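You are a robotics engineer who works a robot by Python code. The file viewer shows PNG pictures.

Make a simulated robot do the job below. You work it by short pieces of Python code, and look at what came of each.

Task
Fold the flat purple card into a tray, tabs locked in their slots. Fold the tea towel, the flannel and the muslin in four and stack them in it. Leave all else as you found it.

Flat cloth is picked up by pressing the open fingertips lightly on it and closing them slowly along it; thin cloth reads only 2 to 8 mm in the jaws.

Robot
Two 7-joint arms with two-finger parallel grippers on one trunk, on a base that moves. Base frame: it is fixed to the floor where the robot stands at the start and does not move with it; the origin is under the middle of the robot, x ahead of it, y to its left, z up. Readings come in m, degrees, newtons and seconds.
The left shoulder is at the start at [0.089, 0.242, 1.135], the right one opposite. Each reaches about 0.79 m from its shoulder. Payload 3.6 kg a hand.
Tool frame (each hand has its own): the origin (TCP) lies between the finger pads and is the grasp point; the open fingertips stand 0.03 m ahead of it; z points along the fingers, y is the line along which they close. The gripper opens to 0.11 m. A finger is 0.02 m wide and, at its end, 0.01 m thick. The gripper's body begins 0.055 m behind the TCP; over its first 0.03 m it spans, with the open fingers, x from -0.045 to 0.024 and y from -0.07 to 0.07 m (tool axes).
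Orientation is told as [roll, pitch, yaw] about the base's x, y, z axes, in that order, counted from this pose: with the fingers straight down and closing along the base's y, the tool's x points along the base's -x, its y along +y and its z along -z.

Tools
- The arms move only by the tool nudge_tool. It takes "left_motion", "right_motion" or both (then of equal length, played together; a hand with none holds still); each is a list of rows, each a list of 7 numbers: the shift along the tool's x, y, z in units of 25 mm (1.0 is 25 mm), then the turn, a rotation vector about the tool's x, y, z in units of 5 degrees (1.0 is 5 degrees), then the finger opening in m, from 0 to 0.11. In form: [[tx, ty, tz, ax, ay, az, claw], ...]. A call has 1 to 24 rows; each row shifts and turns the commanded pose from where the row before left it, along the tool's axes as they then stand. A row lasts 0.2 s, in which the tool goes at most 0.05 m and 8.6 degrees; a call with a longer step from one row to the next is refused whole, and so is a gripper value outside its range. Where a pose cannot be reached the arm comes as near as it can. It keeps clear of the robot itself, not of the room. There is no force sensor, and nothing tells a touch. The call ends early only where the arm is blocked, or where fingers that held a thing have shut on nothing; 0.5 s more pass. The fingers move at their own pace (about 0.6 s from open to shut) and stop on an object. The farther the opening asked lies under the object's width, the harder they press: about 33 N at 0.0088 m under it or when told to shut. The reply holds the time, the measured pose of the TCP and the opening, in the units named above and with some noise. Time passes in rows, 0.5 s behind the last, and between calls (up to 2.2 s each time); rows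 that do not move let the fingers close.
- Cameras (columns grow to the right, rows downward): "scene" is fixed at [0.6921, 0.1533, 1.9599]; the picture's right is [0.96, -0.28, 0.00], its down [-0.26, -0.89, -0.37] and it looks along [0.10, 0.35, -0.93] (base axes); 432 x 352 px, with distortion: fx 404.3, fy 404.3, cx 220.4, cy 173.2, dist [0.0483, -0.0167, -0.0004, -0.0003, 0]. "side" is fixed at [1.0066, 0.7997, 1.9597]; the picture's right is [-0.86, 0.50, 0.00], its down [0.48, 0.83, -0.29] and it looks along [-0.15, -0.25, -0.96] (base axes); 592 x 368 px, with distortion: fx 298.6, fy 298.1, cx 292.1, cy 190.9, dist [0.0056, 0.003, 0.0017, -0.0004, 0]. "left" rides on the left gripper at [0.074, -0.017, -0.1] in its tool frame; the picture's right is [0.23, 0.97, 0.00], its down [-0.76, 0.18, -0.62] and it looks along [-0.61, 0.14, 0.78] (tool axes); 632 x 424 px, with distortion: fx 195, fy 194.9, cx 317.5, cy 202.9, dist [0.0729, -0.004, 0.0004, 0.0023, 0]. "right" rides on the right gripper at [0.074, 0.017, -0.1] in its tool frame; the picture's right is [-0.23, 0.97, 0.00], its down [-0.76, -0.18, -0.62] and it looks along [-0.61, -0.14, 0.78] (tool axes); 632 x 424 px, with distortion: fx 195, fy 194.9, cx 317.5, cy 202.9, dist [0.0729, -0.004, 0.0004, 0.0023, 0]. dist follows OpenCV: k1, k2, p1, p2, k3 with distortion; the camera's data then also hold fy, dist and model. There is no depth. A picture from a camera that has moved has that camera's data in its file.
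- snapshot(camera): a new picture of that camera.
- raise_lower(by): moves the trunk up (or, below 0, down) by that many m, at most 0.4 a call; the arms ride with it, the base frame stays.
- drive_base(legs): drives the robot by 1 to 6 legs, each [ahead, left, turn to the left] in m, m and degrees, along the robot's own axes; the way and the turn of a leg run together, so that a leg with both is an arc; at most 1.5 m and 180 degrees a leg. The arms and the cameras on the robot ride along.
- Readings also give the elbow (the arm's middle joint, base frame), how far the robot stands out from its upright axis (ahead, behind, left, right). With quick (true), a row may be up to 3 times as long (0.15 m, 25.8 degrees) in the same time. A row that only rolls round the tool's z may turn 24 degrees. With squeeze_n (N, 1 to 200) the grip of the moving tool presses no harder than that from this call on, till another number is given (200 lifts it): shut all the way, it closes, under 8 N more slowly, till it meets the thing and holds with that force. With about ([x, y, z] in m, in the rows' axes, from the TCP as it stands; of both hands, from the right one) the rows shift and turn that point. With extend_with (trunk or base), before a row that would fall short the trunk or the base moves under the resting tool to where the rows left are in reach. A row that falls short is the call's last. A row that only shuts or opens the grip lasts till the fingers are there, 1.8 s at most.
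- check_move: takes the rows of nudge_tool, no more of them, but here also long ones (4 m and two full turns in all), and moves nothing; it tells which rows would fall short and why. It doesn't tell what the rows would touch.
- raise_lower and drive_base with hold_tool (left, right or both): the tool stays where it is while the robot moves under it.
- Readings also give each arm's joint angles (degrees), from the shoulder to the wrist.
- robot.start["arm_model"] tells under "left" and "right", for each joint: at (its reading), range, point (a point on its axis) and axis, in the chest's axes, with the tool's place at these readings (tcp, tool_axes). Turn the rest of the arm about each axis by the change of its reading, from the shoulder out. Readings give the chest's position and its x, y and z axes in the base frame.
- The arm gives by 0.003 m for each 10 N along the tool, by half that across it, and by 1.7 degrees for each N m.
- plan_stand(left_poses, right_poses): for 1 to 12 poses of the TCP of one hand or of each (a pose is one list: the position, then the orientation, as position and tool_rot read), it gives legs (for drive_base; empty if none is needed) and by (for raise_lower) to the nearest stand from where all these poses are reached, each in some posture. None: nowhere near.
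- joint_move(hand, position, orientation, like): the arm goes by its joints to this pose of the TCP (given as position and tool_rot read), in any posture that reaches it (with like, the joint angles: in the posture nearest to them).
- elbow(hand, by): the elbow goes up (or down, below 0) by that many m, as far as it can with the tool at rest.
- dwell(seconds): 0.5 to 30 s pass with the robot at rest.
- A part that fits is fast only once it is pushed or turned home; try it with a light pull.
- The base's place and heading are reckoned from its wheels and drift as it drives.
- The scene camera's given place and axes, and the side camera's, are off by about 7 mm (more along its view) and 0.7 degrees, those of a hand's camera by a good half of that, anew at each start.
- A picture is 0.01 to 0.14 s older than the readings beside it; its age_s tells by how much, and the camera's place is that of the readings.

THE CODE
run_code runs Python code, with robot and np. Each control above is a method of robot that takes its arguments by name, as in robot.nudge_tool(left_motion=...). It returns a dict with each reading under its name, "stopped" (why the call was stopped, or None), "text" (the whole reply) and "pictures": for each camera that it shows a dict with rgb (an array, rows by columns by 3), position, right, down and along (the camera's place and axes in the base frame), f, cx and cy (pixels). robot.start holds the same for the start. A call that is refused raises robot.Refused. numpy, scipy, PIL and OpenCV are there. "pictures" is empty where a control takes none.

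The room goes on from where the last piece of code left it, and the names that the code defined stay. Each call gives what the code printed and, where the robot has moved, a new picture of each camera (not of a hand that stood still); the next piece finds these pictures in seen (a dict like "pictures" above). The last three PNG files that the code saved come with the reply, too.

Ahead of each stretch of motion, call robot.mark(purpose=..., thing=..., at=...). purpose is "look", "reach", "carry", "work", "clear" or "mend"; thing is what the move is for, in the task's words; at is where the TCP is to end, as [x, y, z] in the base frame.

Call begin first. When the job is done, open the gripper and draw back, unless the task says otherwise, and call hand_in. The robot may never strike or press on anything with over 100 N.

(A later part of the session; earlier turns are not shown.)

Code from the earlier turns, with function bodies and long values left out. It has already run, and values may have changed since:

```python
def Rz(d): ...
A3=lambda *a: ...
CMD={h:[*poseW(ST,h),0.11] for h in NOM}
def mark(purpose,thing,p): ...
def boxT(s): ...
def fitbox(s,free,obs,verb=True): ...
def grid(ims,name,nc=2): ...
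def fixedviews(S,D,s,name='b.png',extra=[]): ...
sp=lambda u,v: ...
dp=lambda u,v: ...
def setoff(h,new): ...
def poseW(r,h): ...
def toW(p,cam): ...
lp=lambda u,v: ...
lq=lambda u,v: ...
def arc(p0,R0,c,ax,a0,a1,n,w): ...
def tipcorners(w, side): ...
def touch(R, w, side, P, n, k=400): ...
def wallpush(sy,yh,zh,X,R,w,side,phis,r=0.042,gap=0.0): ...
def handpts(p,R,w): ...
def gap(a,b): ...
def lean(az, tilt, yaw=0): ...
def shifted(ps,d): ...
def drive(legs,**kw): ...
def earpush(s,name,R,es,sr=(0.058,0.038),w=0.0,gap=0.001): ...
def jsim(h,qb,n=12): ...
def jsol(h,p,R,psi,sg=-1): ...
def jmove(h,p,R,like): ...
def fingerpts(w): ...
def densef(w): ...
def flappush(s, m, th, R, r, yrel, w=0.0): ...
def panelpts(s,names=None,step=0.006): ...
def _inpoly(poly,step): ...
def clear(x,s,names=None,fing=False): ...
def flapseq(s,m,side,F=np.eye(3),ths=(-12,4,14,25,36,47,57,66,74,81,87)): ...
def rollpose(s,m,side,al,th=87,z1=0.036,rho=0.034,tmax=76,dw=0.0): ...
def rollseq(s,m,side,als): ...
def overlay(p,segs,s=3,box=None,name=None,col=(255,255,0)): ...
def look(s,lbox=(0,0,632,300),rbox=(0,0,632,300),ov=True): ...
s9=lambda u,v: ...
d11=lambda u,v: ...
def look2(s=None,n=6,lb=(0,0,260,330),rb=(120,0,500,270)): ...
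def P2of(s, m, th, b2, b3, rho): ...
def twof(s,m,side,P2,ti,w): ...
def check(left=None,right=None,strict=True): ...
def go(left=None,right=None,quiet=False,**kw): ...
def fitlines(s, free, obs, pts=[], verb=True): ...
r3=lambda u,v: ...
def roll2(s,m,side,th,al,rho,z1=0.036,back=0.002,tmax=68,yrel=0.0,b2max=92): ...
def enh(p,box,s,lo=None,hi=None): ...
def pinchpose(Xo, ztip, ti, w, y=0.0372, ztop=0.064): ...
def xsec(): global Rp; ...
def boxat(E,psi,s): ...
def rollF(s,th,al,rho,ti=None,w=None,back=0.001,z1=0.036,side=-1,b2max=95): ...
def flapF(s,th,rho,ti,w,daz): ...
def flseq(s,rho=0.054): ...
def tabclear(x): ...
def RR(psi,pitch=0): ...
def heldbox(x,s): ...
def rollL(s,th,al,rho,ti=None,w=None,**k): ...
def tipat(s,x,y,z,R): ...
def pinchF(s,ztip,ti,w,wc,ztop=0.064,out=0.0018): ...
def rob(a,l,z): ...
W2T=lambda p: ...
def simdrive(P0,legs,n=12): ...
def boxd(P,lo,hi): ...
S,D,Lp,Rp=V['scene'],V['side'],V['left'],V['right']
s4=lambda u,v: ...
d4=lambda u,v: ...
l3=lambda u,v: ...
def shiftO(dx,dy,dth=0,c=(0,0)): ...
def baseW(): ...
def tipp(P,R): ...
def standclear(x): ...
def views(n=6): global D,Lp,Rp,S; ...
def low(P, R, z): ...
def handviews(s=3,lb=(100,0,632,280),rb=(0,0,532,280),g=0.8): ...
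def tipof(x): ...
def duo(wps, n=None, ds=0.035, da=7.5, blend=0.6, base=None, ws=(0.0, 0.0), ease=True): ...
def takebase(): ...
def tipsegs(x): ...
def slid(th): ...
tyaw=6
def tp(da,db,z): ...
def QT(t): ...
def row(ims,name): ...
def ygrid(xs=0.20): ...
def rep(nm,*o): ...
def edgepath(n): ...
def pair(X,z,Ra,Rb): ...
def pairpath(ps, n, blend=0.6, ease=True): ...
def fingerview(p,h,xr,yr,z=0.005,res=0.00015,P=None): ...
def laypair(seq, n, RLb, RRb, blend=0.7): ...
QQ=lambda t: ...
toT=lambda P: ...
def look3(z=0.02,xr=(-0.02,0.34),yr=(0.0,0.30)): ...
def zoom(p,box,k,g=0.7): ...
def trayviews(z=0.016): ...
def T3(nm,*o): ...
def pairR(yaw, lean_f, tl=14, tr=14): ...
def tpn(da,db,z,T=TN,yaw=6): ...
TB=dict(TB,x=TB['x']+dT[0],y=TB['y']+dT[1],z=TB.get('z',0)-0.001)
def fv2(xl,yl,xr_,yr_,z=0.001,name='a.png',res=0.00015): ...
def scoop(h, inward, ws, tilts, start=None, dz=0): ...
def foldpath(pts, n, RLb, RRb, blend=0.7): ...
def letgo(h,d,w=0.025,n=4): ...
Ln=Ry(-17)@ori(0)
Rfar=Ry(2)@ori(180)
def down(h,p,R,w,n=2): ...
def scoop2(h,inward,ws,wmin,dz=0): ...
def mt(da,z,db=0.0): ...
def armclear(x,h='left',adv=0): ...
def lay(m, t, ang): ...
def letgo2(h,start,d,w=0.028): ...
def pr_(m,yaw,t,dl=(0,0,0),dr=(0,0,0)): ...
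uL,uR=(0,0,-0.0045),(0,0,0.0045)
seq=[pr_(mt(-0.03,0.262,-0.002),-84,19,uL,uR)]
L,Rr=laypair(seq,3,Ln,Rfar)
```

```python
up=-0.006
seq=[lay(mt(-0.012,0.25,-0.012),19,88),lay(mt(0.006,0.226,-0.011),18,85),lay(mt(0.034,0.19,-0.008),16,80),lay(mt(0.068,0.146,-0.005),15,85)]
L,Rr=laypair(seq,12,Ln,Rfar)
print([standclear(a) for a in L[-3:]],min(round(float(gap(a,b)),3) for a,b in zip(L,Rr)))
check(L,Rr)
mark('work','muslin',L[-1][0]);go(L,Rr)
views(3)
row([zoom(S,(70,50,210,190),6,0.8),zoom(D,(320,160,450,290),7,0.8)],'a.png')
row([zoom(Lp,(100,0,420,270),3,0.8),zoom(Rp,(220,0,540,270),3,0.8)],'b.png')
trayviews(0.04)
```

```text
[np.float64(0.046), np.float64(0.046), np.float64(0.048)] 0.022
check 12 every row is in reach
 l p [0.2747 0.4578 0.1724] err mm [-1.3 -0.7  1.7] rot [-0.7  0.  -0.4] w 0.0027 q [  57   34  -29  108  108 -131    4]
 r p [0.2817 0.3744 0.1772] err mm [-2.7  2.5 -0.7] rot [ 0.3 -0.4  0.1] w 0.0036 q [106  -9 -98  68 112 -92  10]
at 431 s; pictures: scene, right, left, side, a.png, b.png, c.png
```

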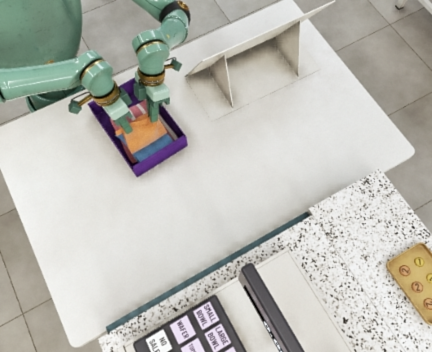

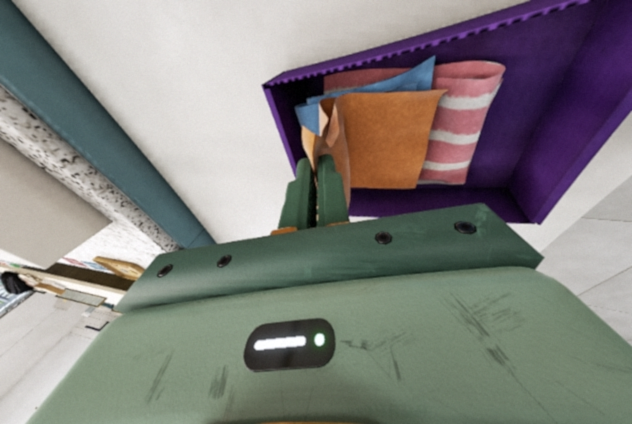

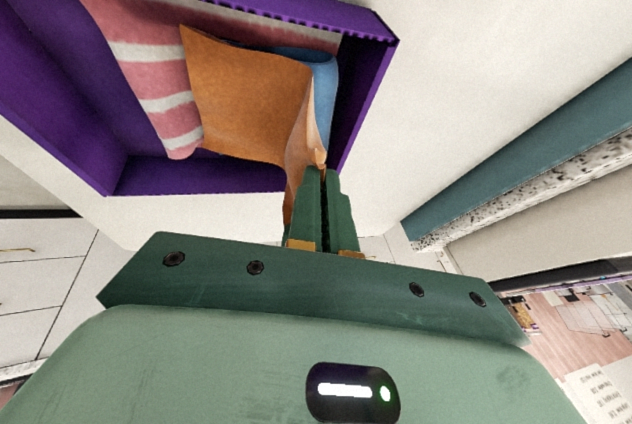

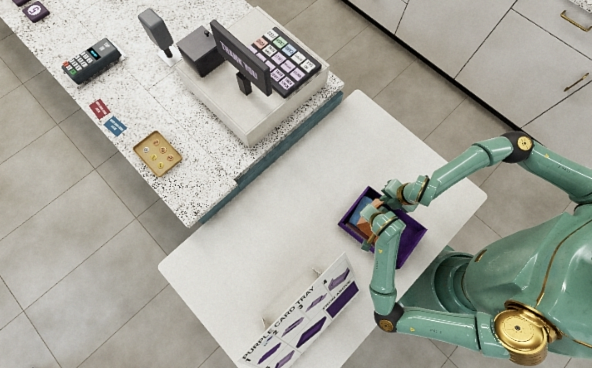

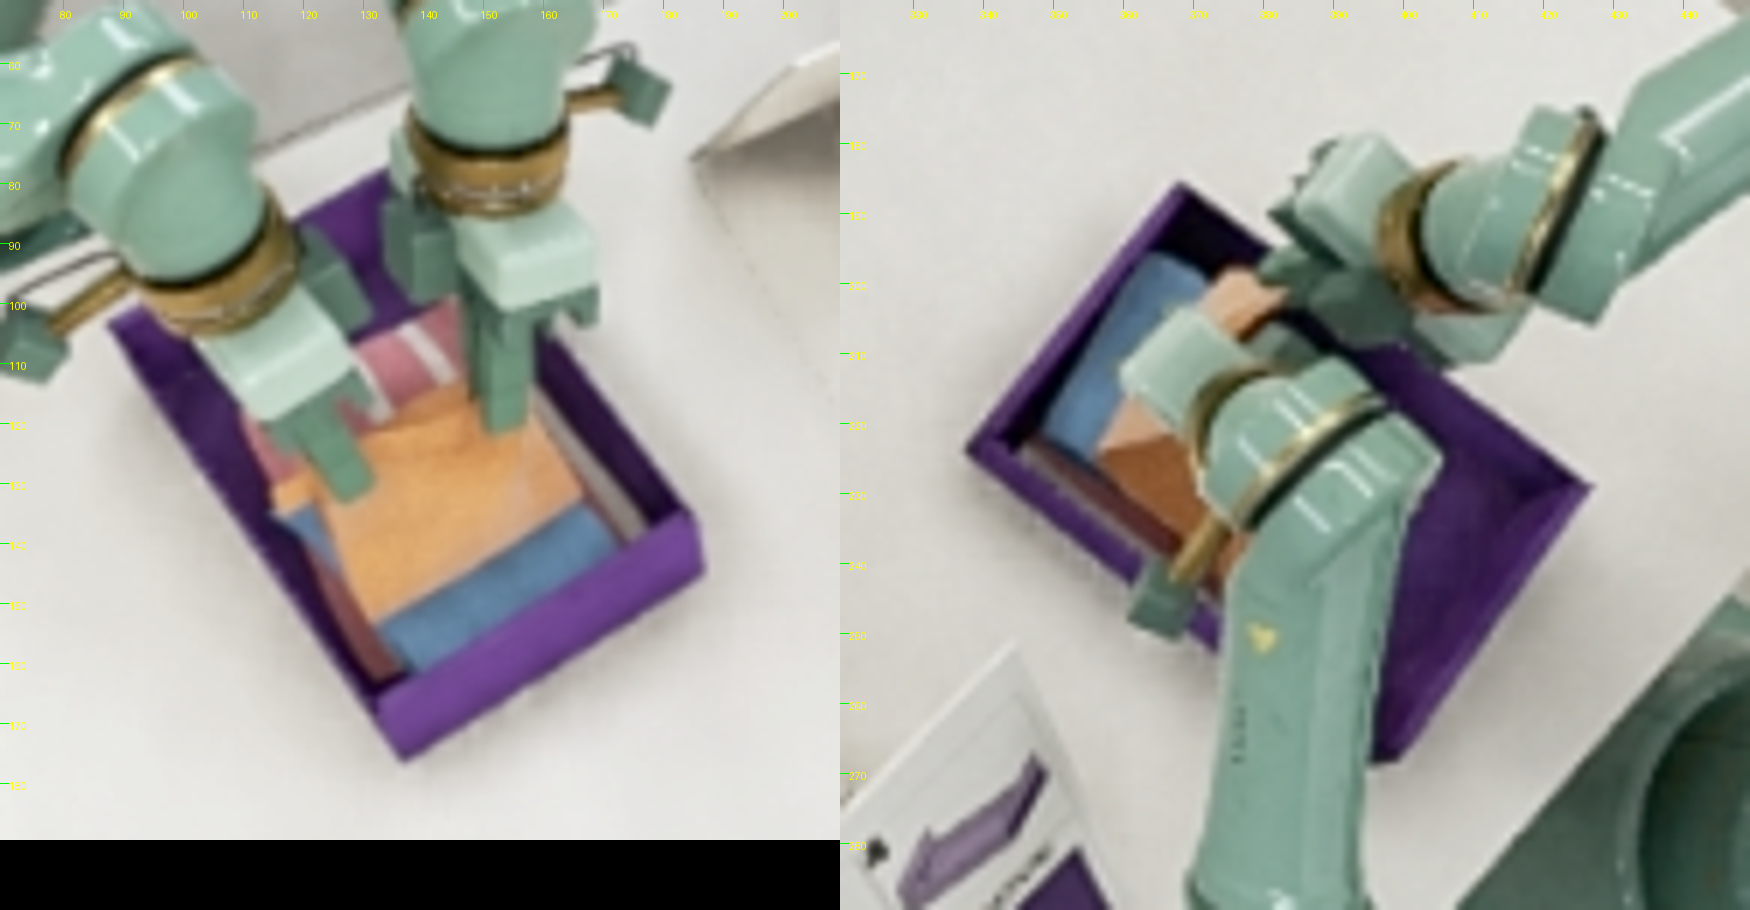

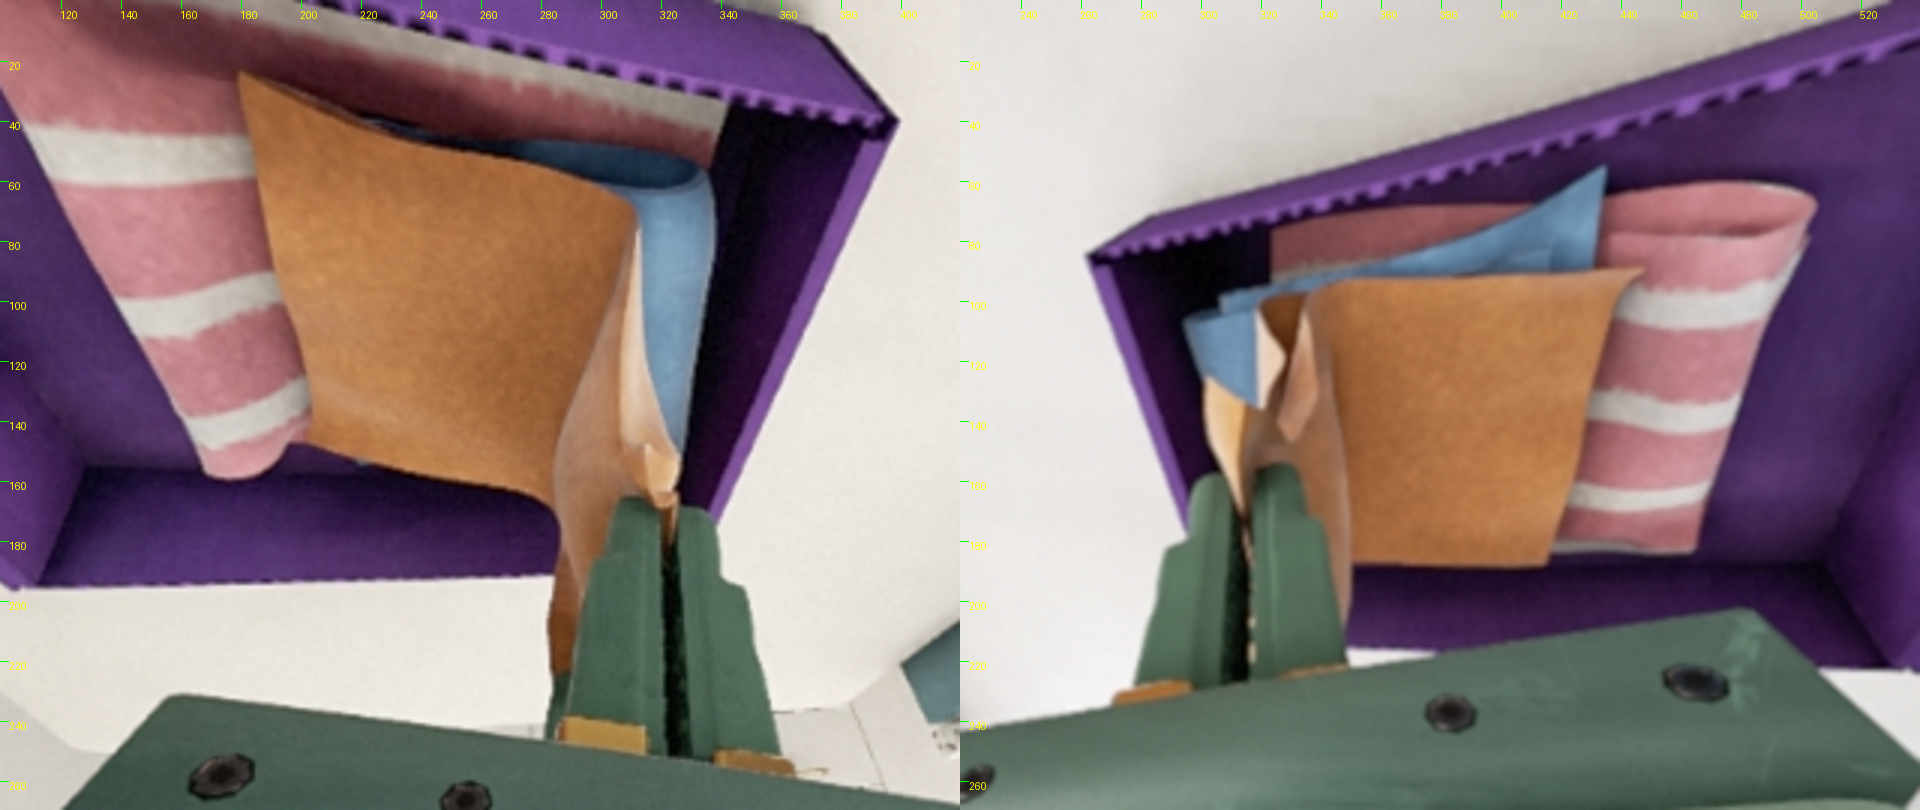

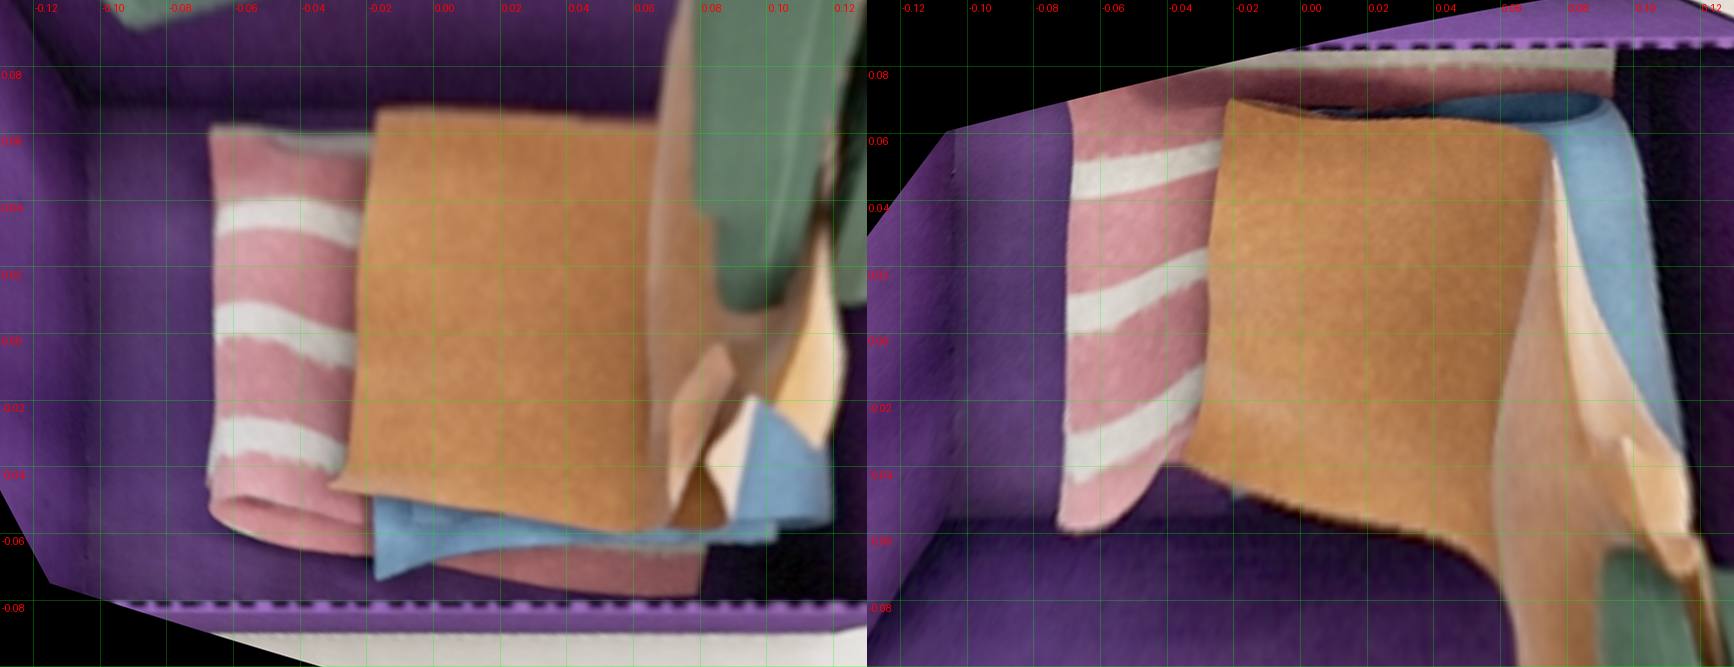

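```python
up=-0.005
a1=lay(mt(0.088,0.124,-0.004),17,95)
up=-0.003
seq=[a1,lay(mt(0.064,0.108,0.004),23,130),lay(mt(0.032,0.078,0.011),28,160)]
L,Rr=laypair(seq,9,Ln,Rfar,blend=0.3)
print([clear(a,TB,fing=True) for a in L[-1:]+Rr[-1:]],[standclear(a) for a in L],min(round(float(gap(a,b)),3) for a,b in zip(L,Rr)))
check(L,Rr)
mark('work','muslin',L[-1][0]);go(L,Rr)
views(3)
row([zoom(S,(70,50,210,190),6,0.8),zoom(D,(320,160,450,290),7,0.8)],'a.png')
row([zoom(Lp,(130,20,450,270),3,0.8),zoom(Rp,(190,20,510,270),3,0.8)],'b.png')
trayviews(0.04)
```

```text
[(0.034, 'tip-1', 'wL'), (0.056, 'tip+1', 'wR')] [np.float64(0.047), np.float64(0.046), np.float64(0.046), np.float64(0.042), np.float64(0.041), np.float64(0.038), np.float64(0.035), np.float64(0.034), np.float64(0.034)] 0.022
check 9 every row is in reach
 l p [0.2343 0.4697 0.1063] err mm [-1.5 -0.7  1. ] rot [-0.2 -0.1 -0.2] w 0.0027 q [  31   33  -17  124   80 -116  -14]
 r p [0.2358 0.385  0.1025] err mm [-1.5  2.   0. ] rot [ 0.3 -0.   0.2] w 0.0036 q [ 102  -10 -109   84   88  -83   32]
at 433 s; pictures: scene, right, left, side, a.png, b.png, c.png
```

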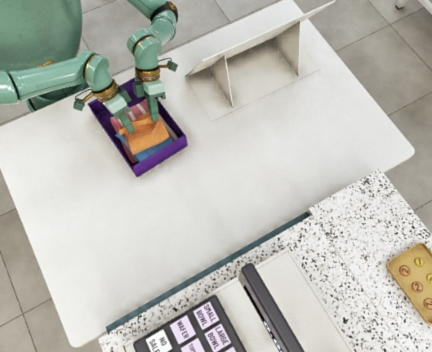

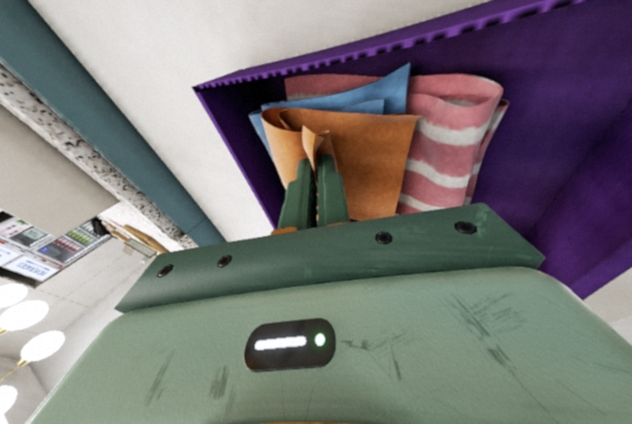

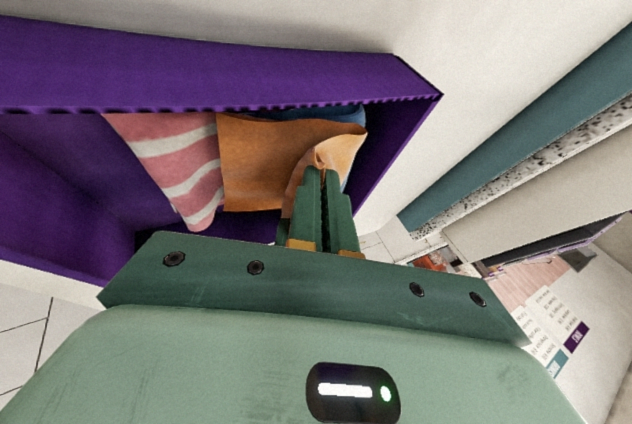

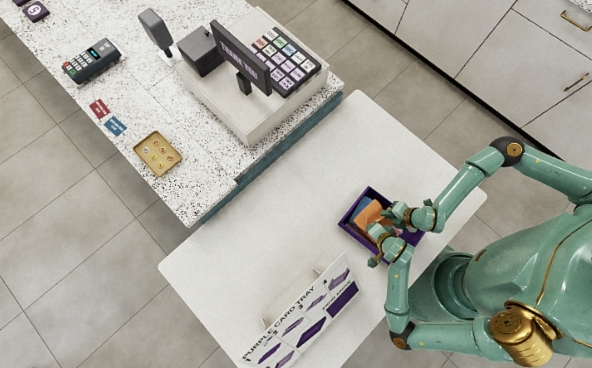

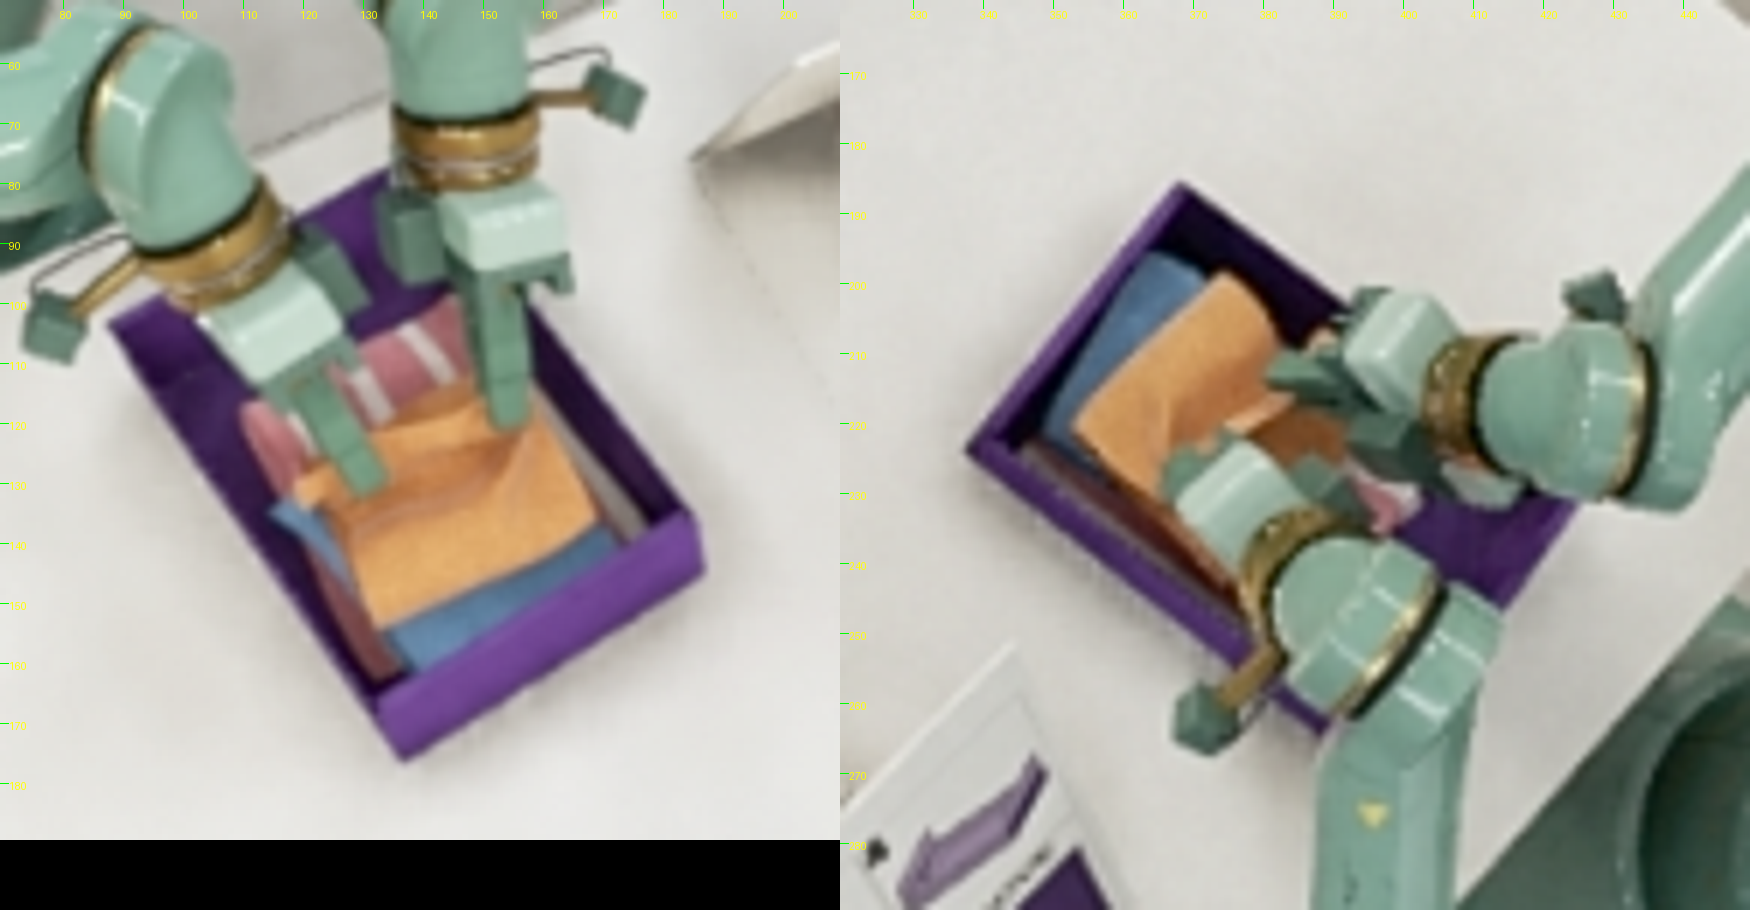

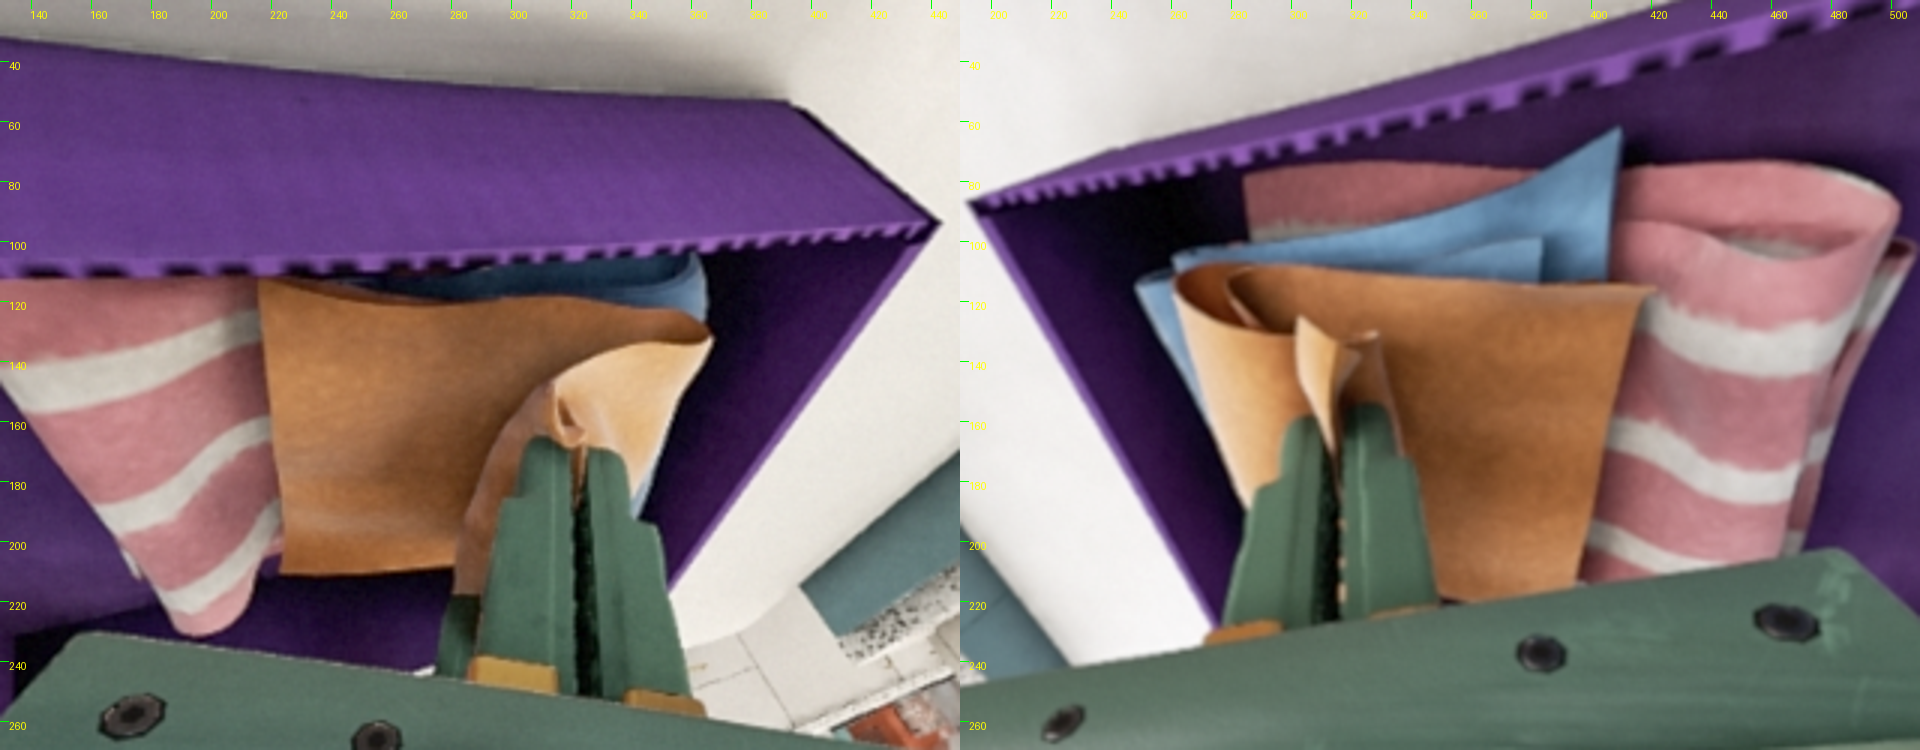

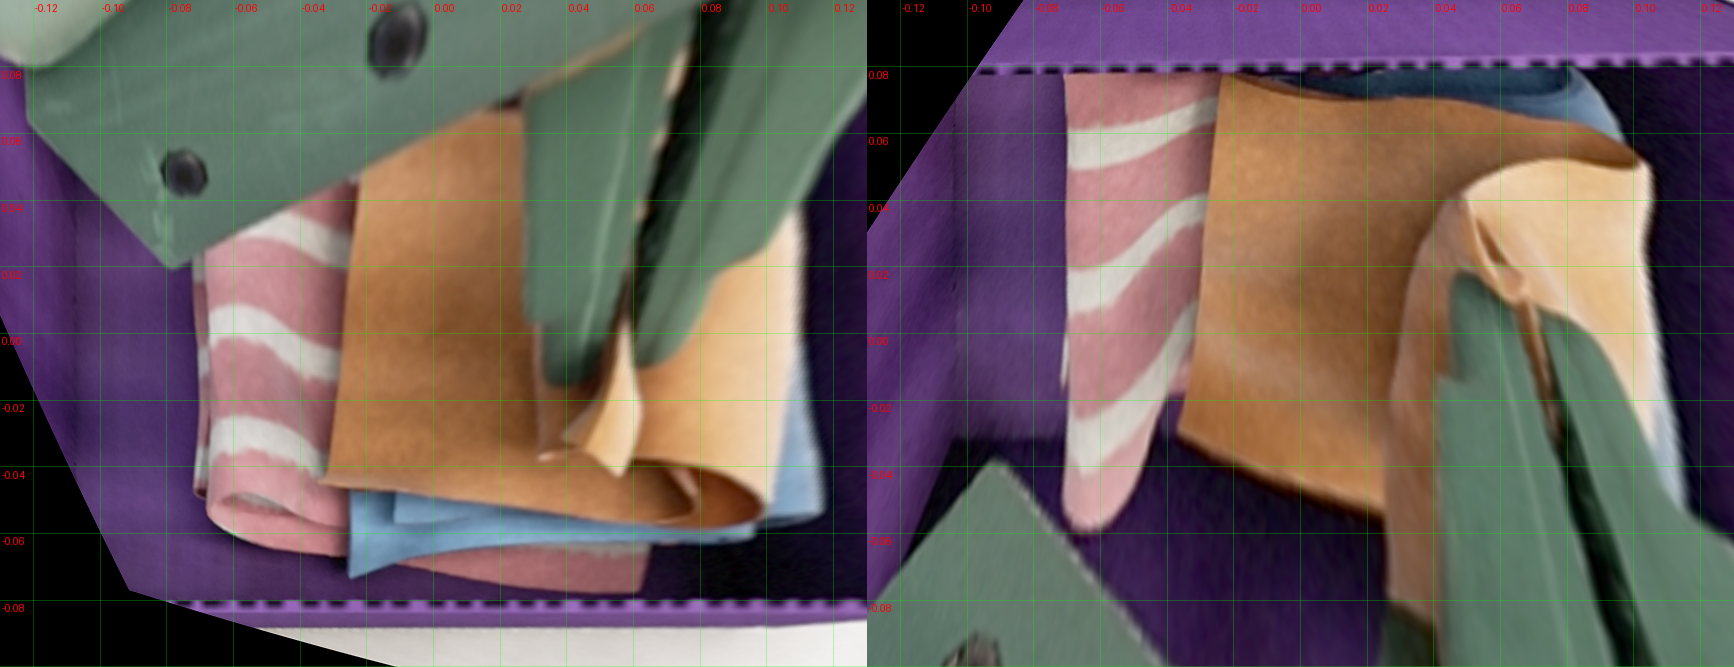

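```python
up=-0.001
seq=[lay(mt(0.017,0.053,0.011),11,175)]
L,Rr=laypair(seq,5,Ln,Rfar)
ex=Rz(tyaw)@A3([1,0,0])
def brush(h,start):
    o=scoop(h,ex,[0.012,0.024],[0,0],start=[start[0],start[1],0.003]);p,R,w=o[-1]
    return o+[[p-ex*a+A3([0,0,b]),R,w] for a,b in((0.012,0.001),(0.026,0.003),(0.039,0.007),(0.047,0.025),(0.05,0.048),(0.05,0.06))]
L2=brush('left',L[-1]);R2=brush('right',Rr[-1])
print([clear(a,TB,fing=True)[0] for a in L[-1:]+L2],[standclear(a) for a in L+L2[:2]],min(round(float(gap(a,b)),3) for a,b in zip(L+L2,Rr+R2)))
for x in R2[1:5]: print([toT(x[0]+x[1]@A3([0,s*(x[2]/2+0.004),0.03])) for s in(-1,1)])
check(L+L2,Rr+R2)
mark('work','muslin',L[-1][0]);go(L,Rr)
views(2)
row([zoom(Lp,(130,20,450,270),3,0.8),zoom(Rp,(190,20,510,270),3,0.8)],'b.png')
trayviews(0.042)
```

```text
[0.027, 0.027, 0.026, 0.026, 0.027, 0.028, 0.034, 0.044, 0.052] [np.float64(0.034), np.float64(0.033), np.float64(0.034), np.float64(0.037), np.float64(0.037), np.float64(0.038), np.float64(0.036)] 0.025
[array([ 0.021, -0.028,  0.051]), array([-0.011, -0.028,  0.045])]
[array([ 0.009, -0.028,  0.052]), array([-0.023, -0.028,  0.046])]
[array([-0.005, -0.028,  0.054]), array([-0.037, -0.028,  0.048])]
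[array([-0.018, -0.028,  0.058]), array([-0.05 , -0.028,  0.052])]
check 13 every row is in reach
 l p [0.2255 0.4686 0.0842] err mm [-1.5 -0.8  0.1] rot [-0.5 -0.5 -0.1] w 0.0027 q [  39   36  -24  114   98 -124   -3]
 r p [0.2306 0.3841 0.0797] err mm [-1.9  1.5  0.2] rot [ 0.2 -0.2  0.2] w 0.0036 q [  97  -11 -104   72  105  -86   15]
at 435 s; pictures: scene, right, left, side, b.png, c.png
```

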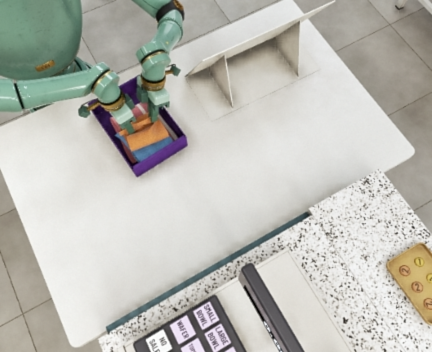

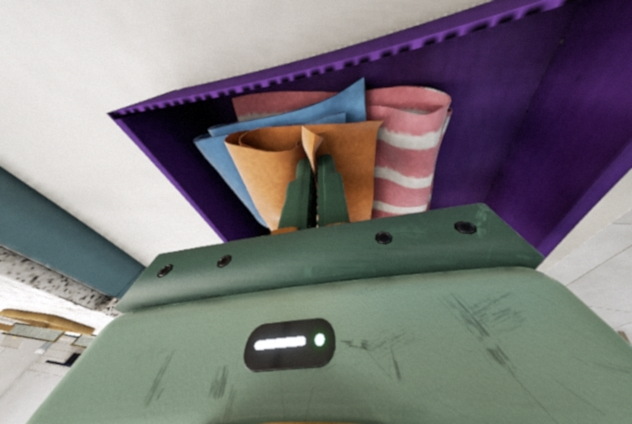

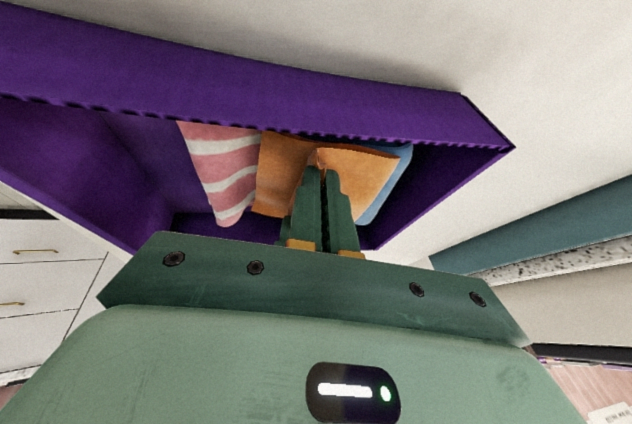

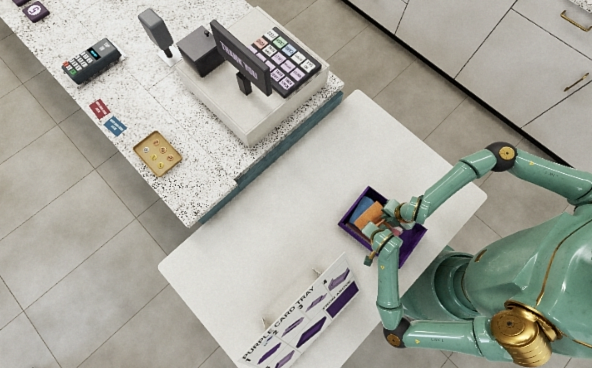

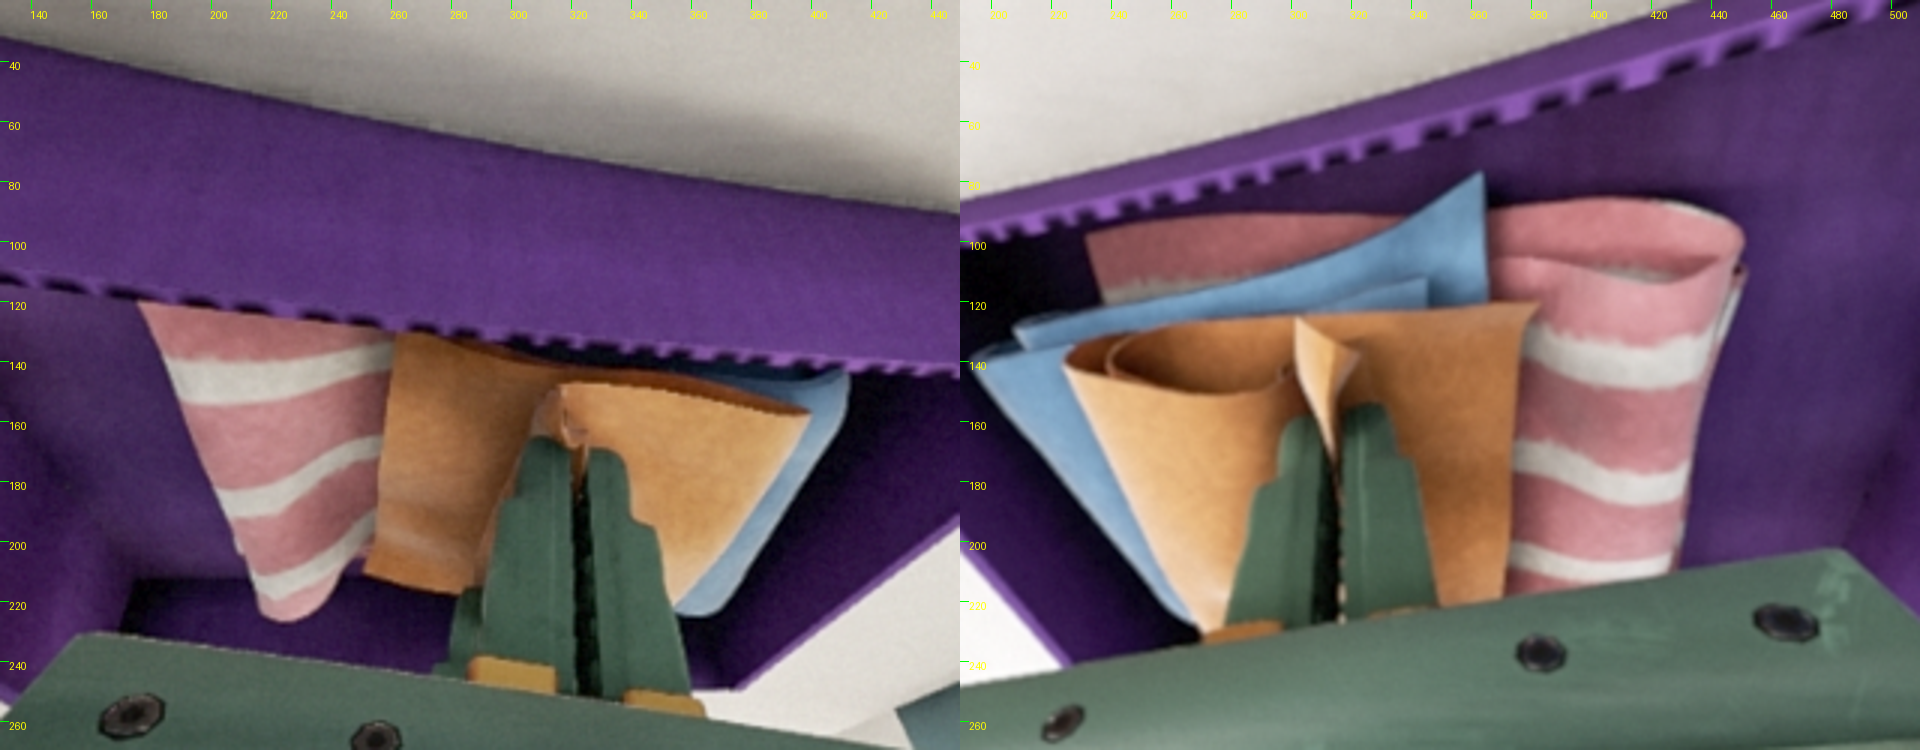

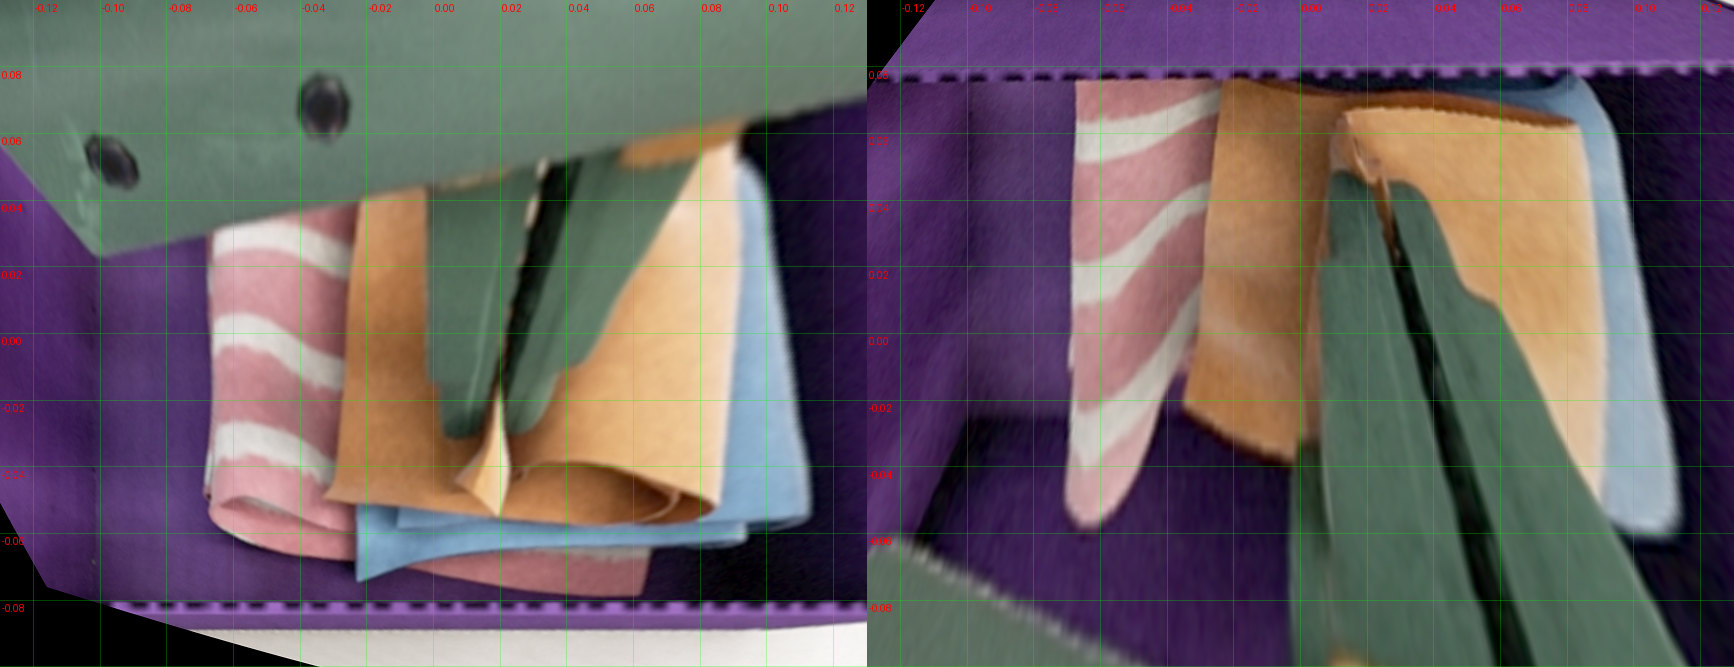

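```python
mark('clear','muslin',L2[-1][0]);go(L2,R2)
views(4)
row([zoom(S,(70,50,210,190),6,0.8),zoom(D,(320,160,450,290),7,0.8)],'a.png')
row([zoom(Lp,(200,0,520,270),3,0.8),zoom(Rp,(110,0,430,270),3,0.8)],'b.png')
trayviews(0.042)
```

```text
l p [0.1658 0.4635 0.141 ] err mm [-1.3  0.4 -1.1] rot [-0.2 -0.1  0.2] w 0.0237 q [  43   46  -27  130  113 -128   15]
 r p [0.1702 0.3763 0.1367] err mm [-2.3  0.1 -0.8] rot [-0.1 -0.   0.2] w 0.0237 q [ 106   -8 -102   89  112  -90   30]
at 437 s; pictures: scene, right, left, side, a.png, b.png, c.png
```

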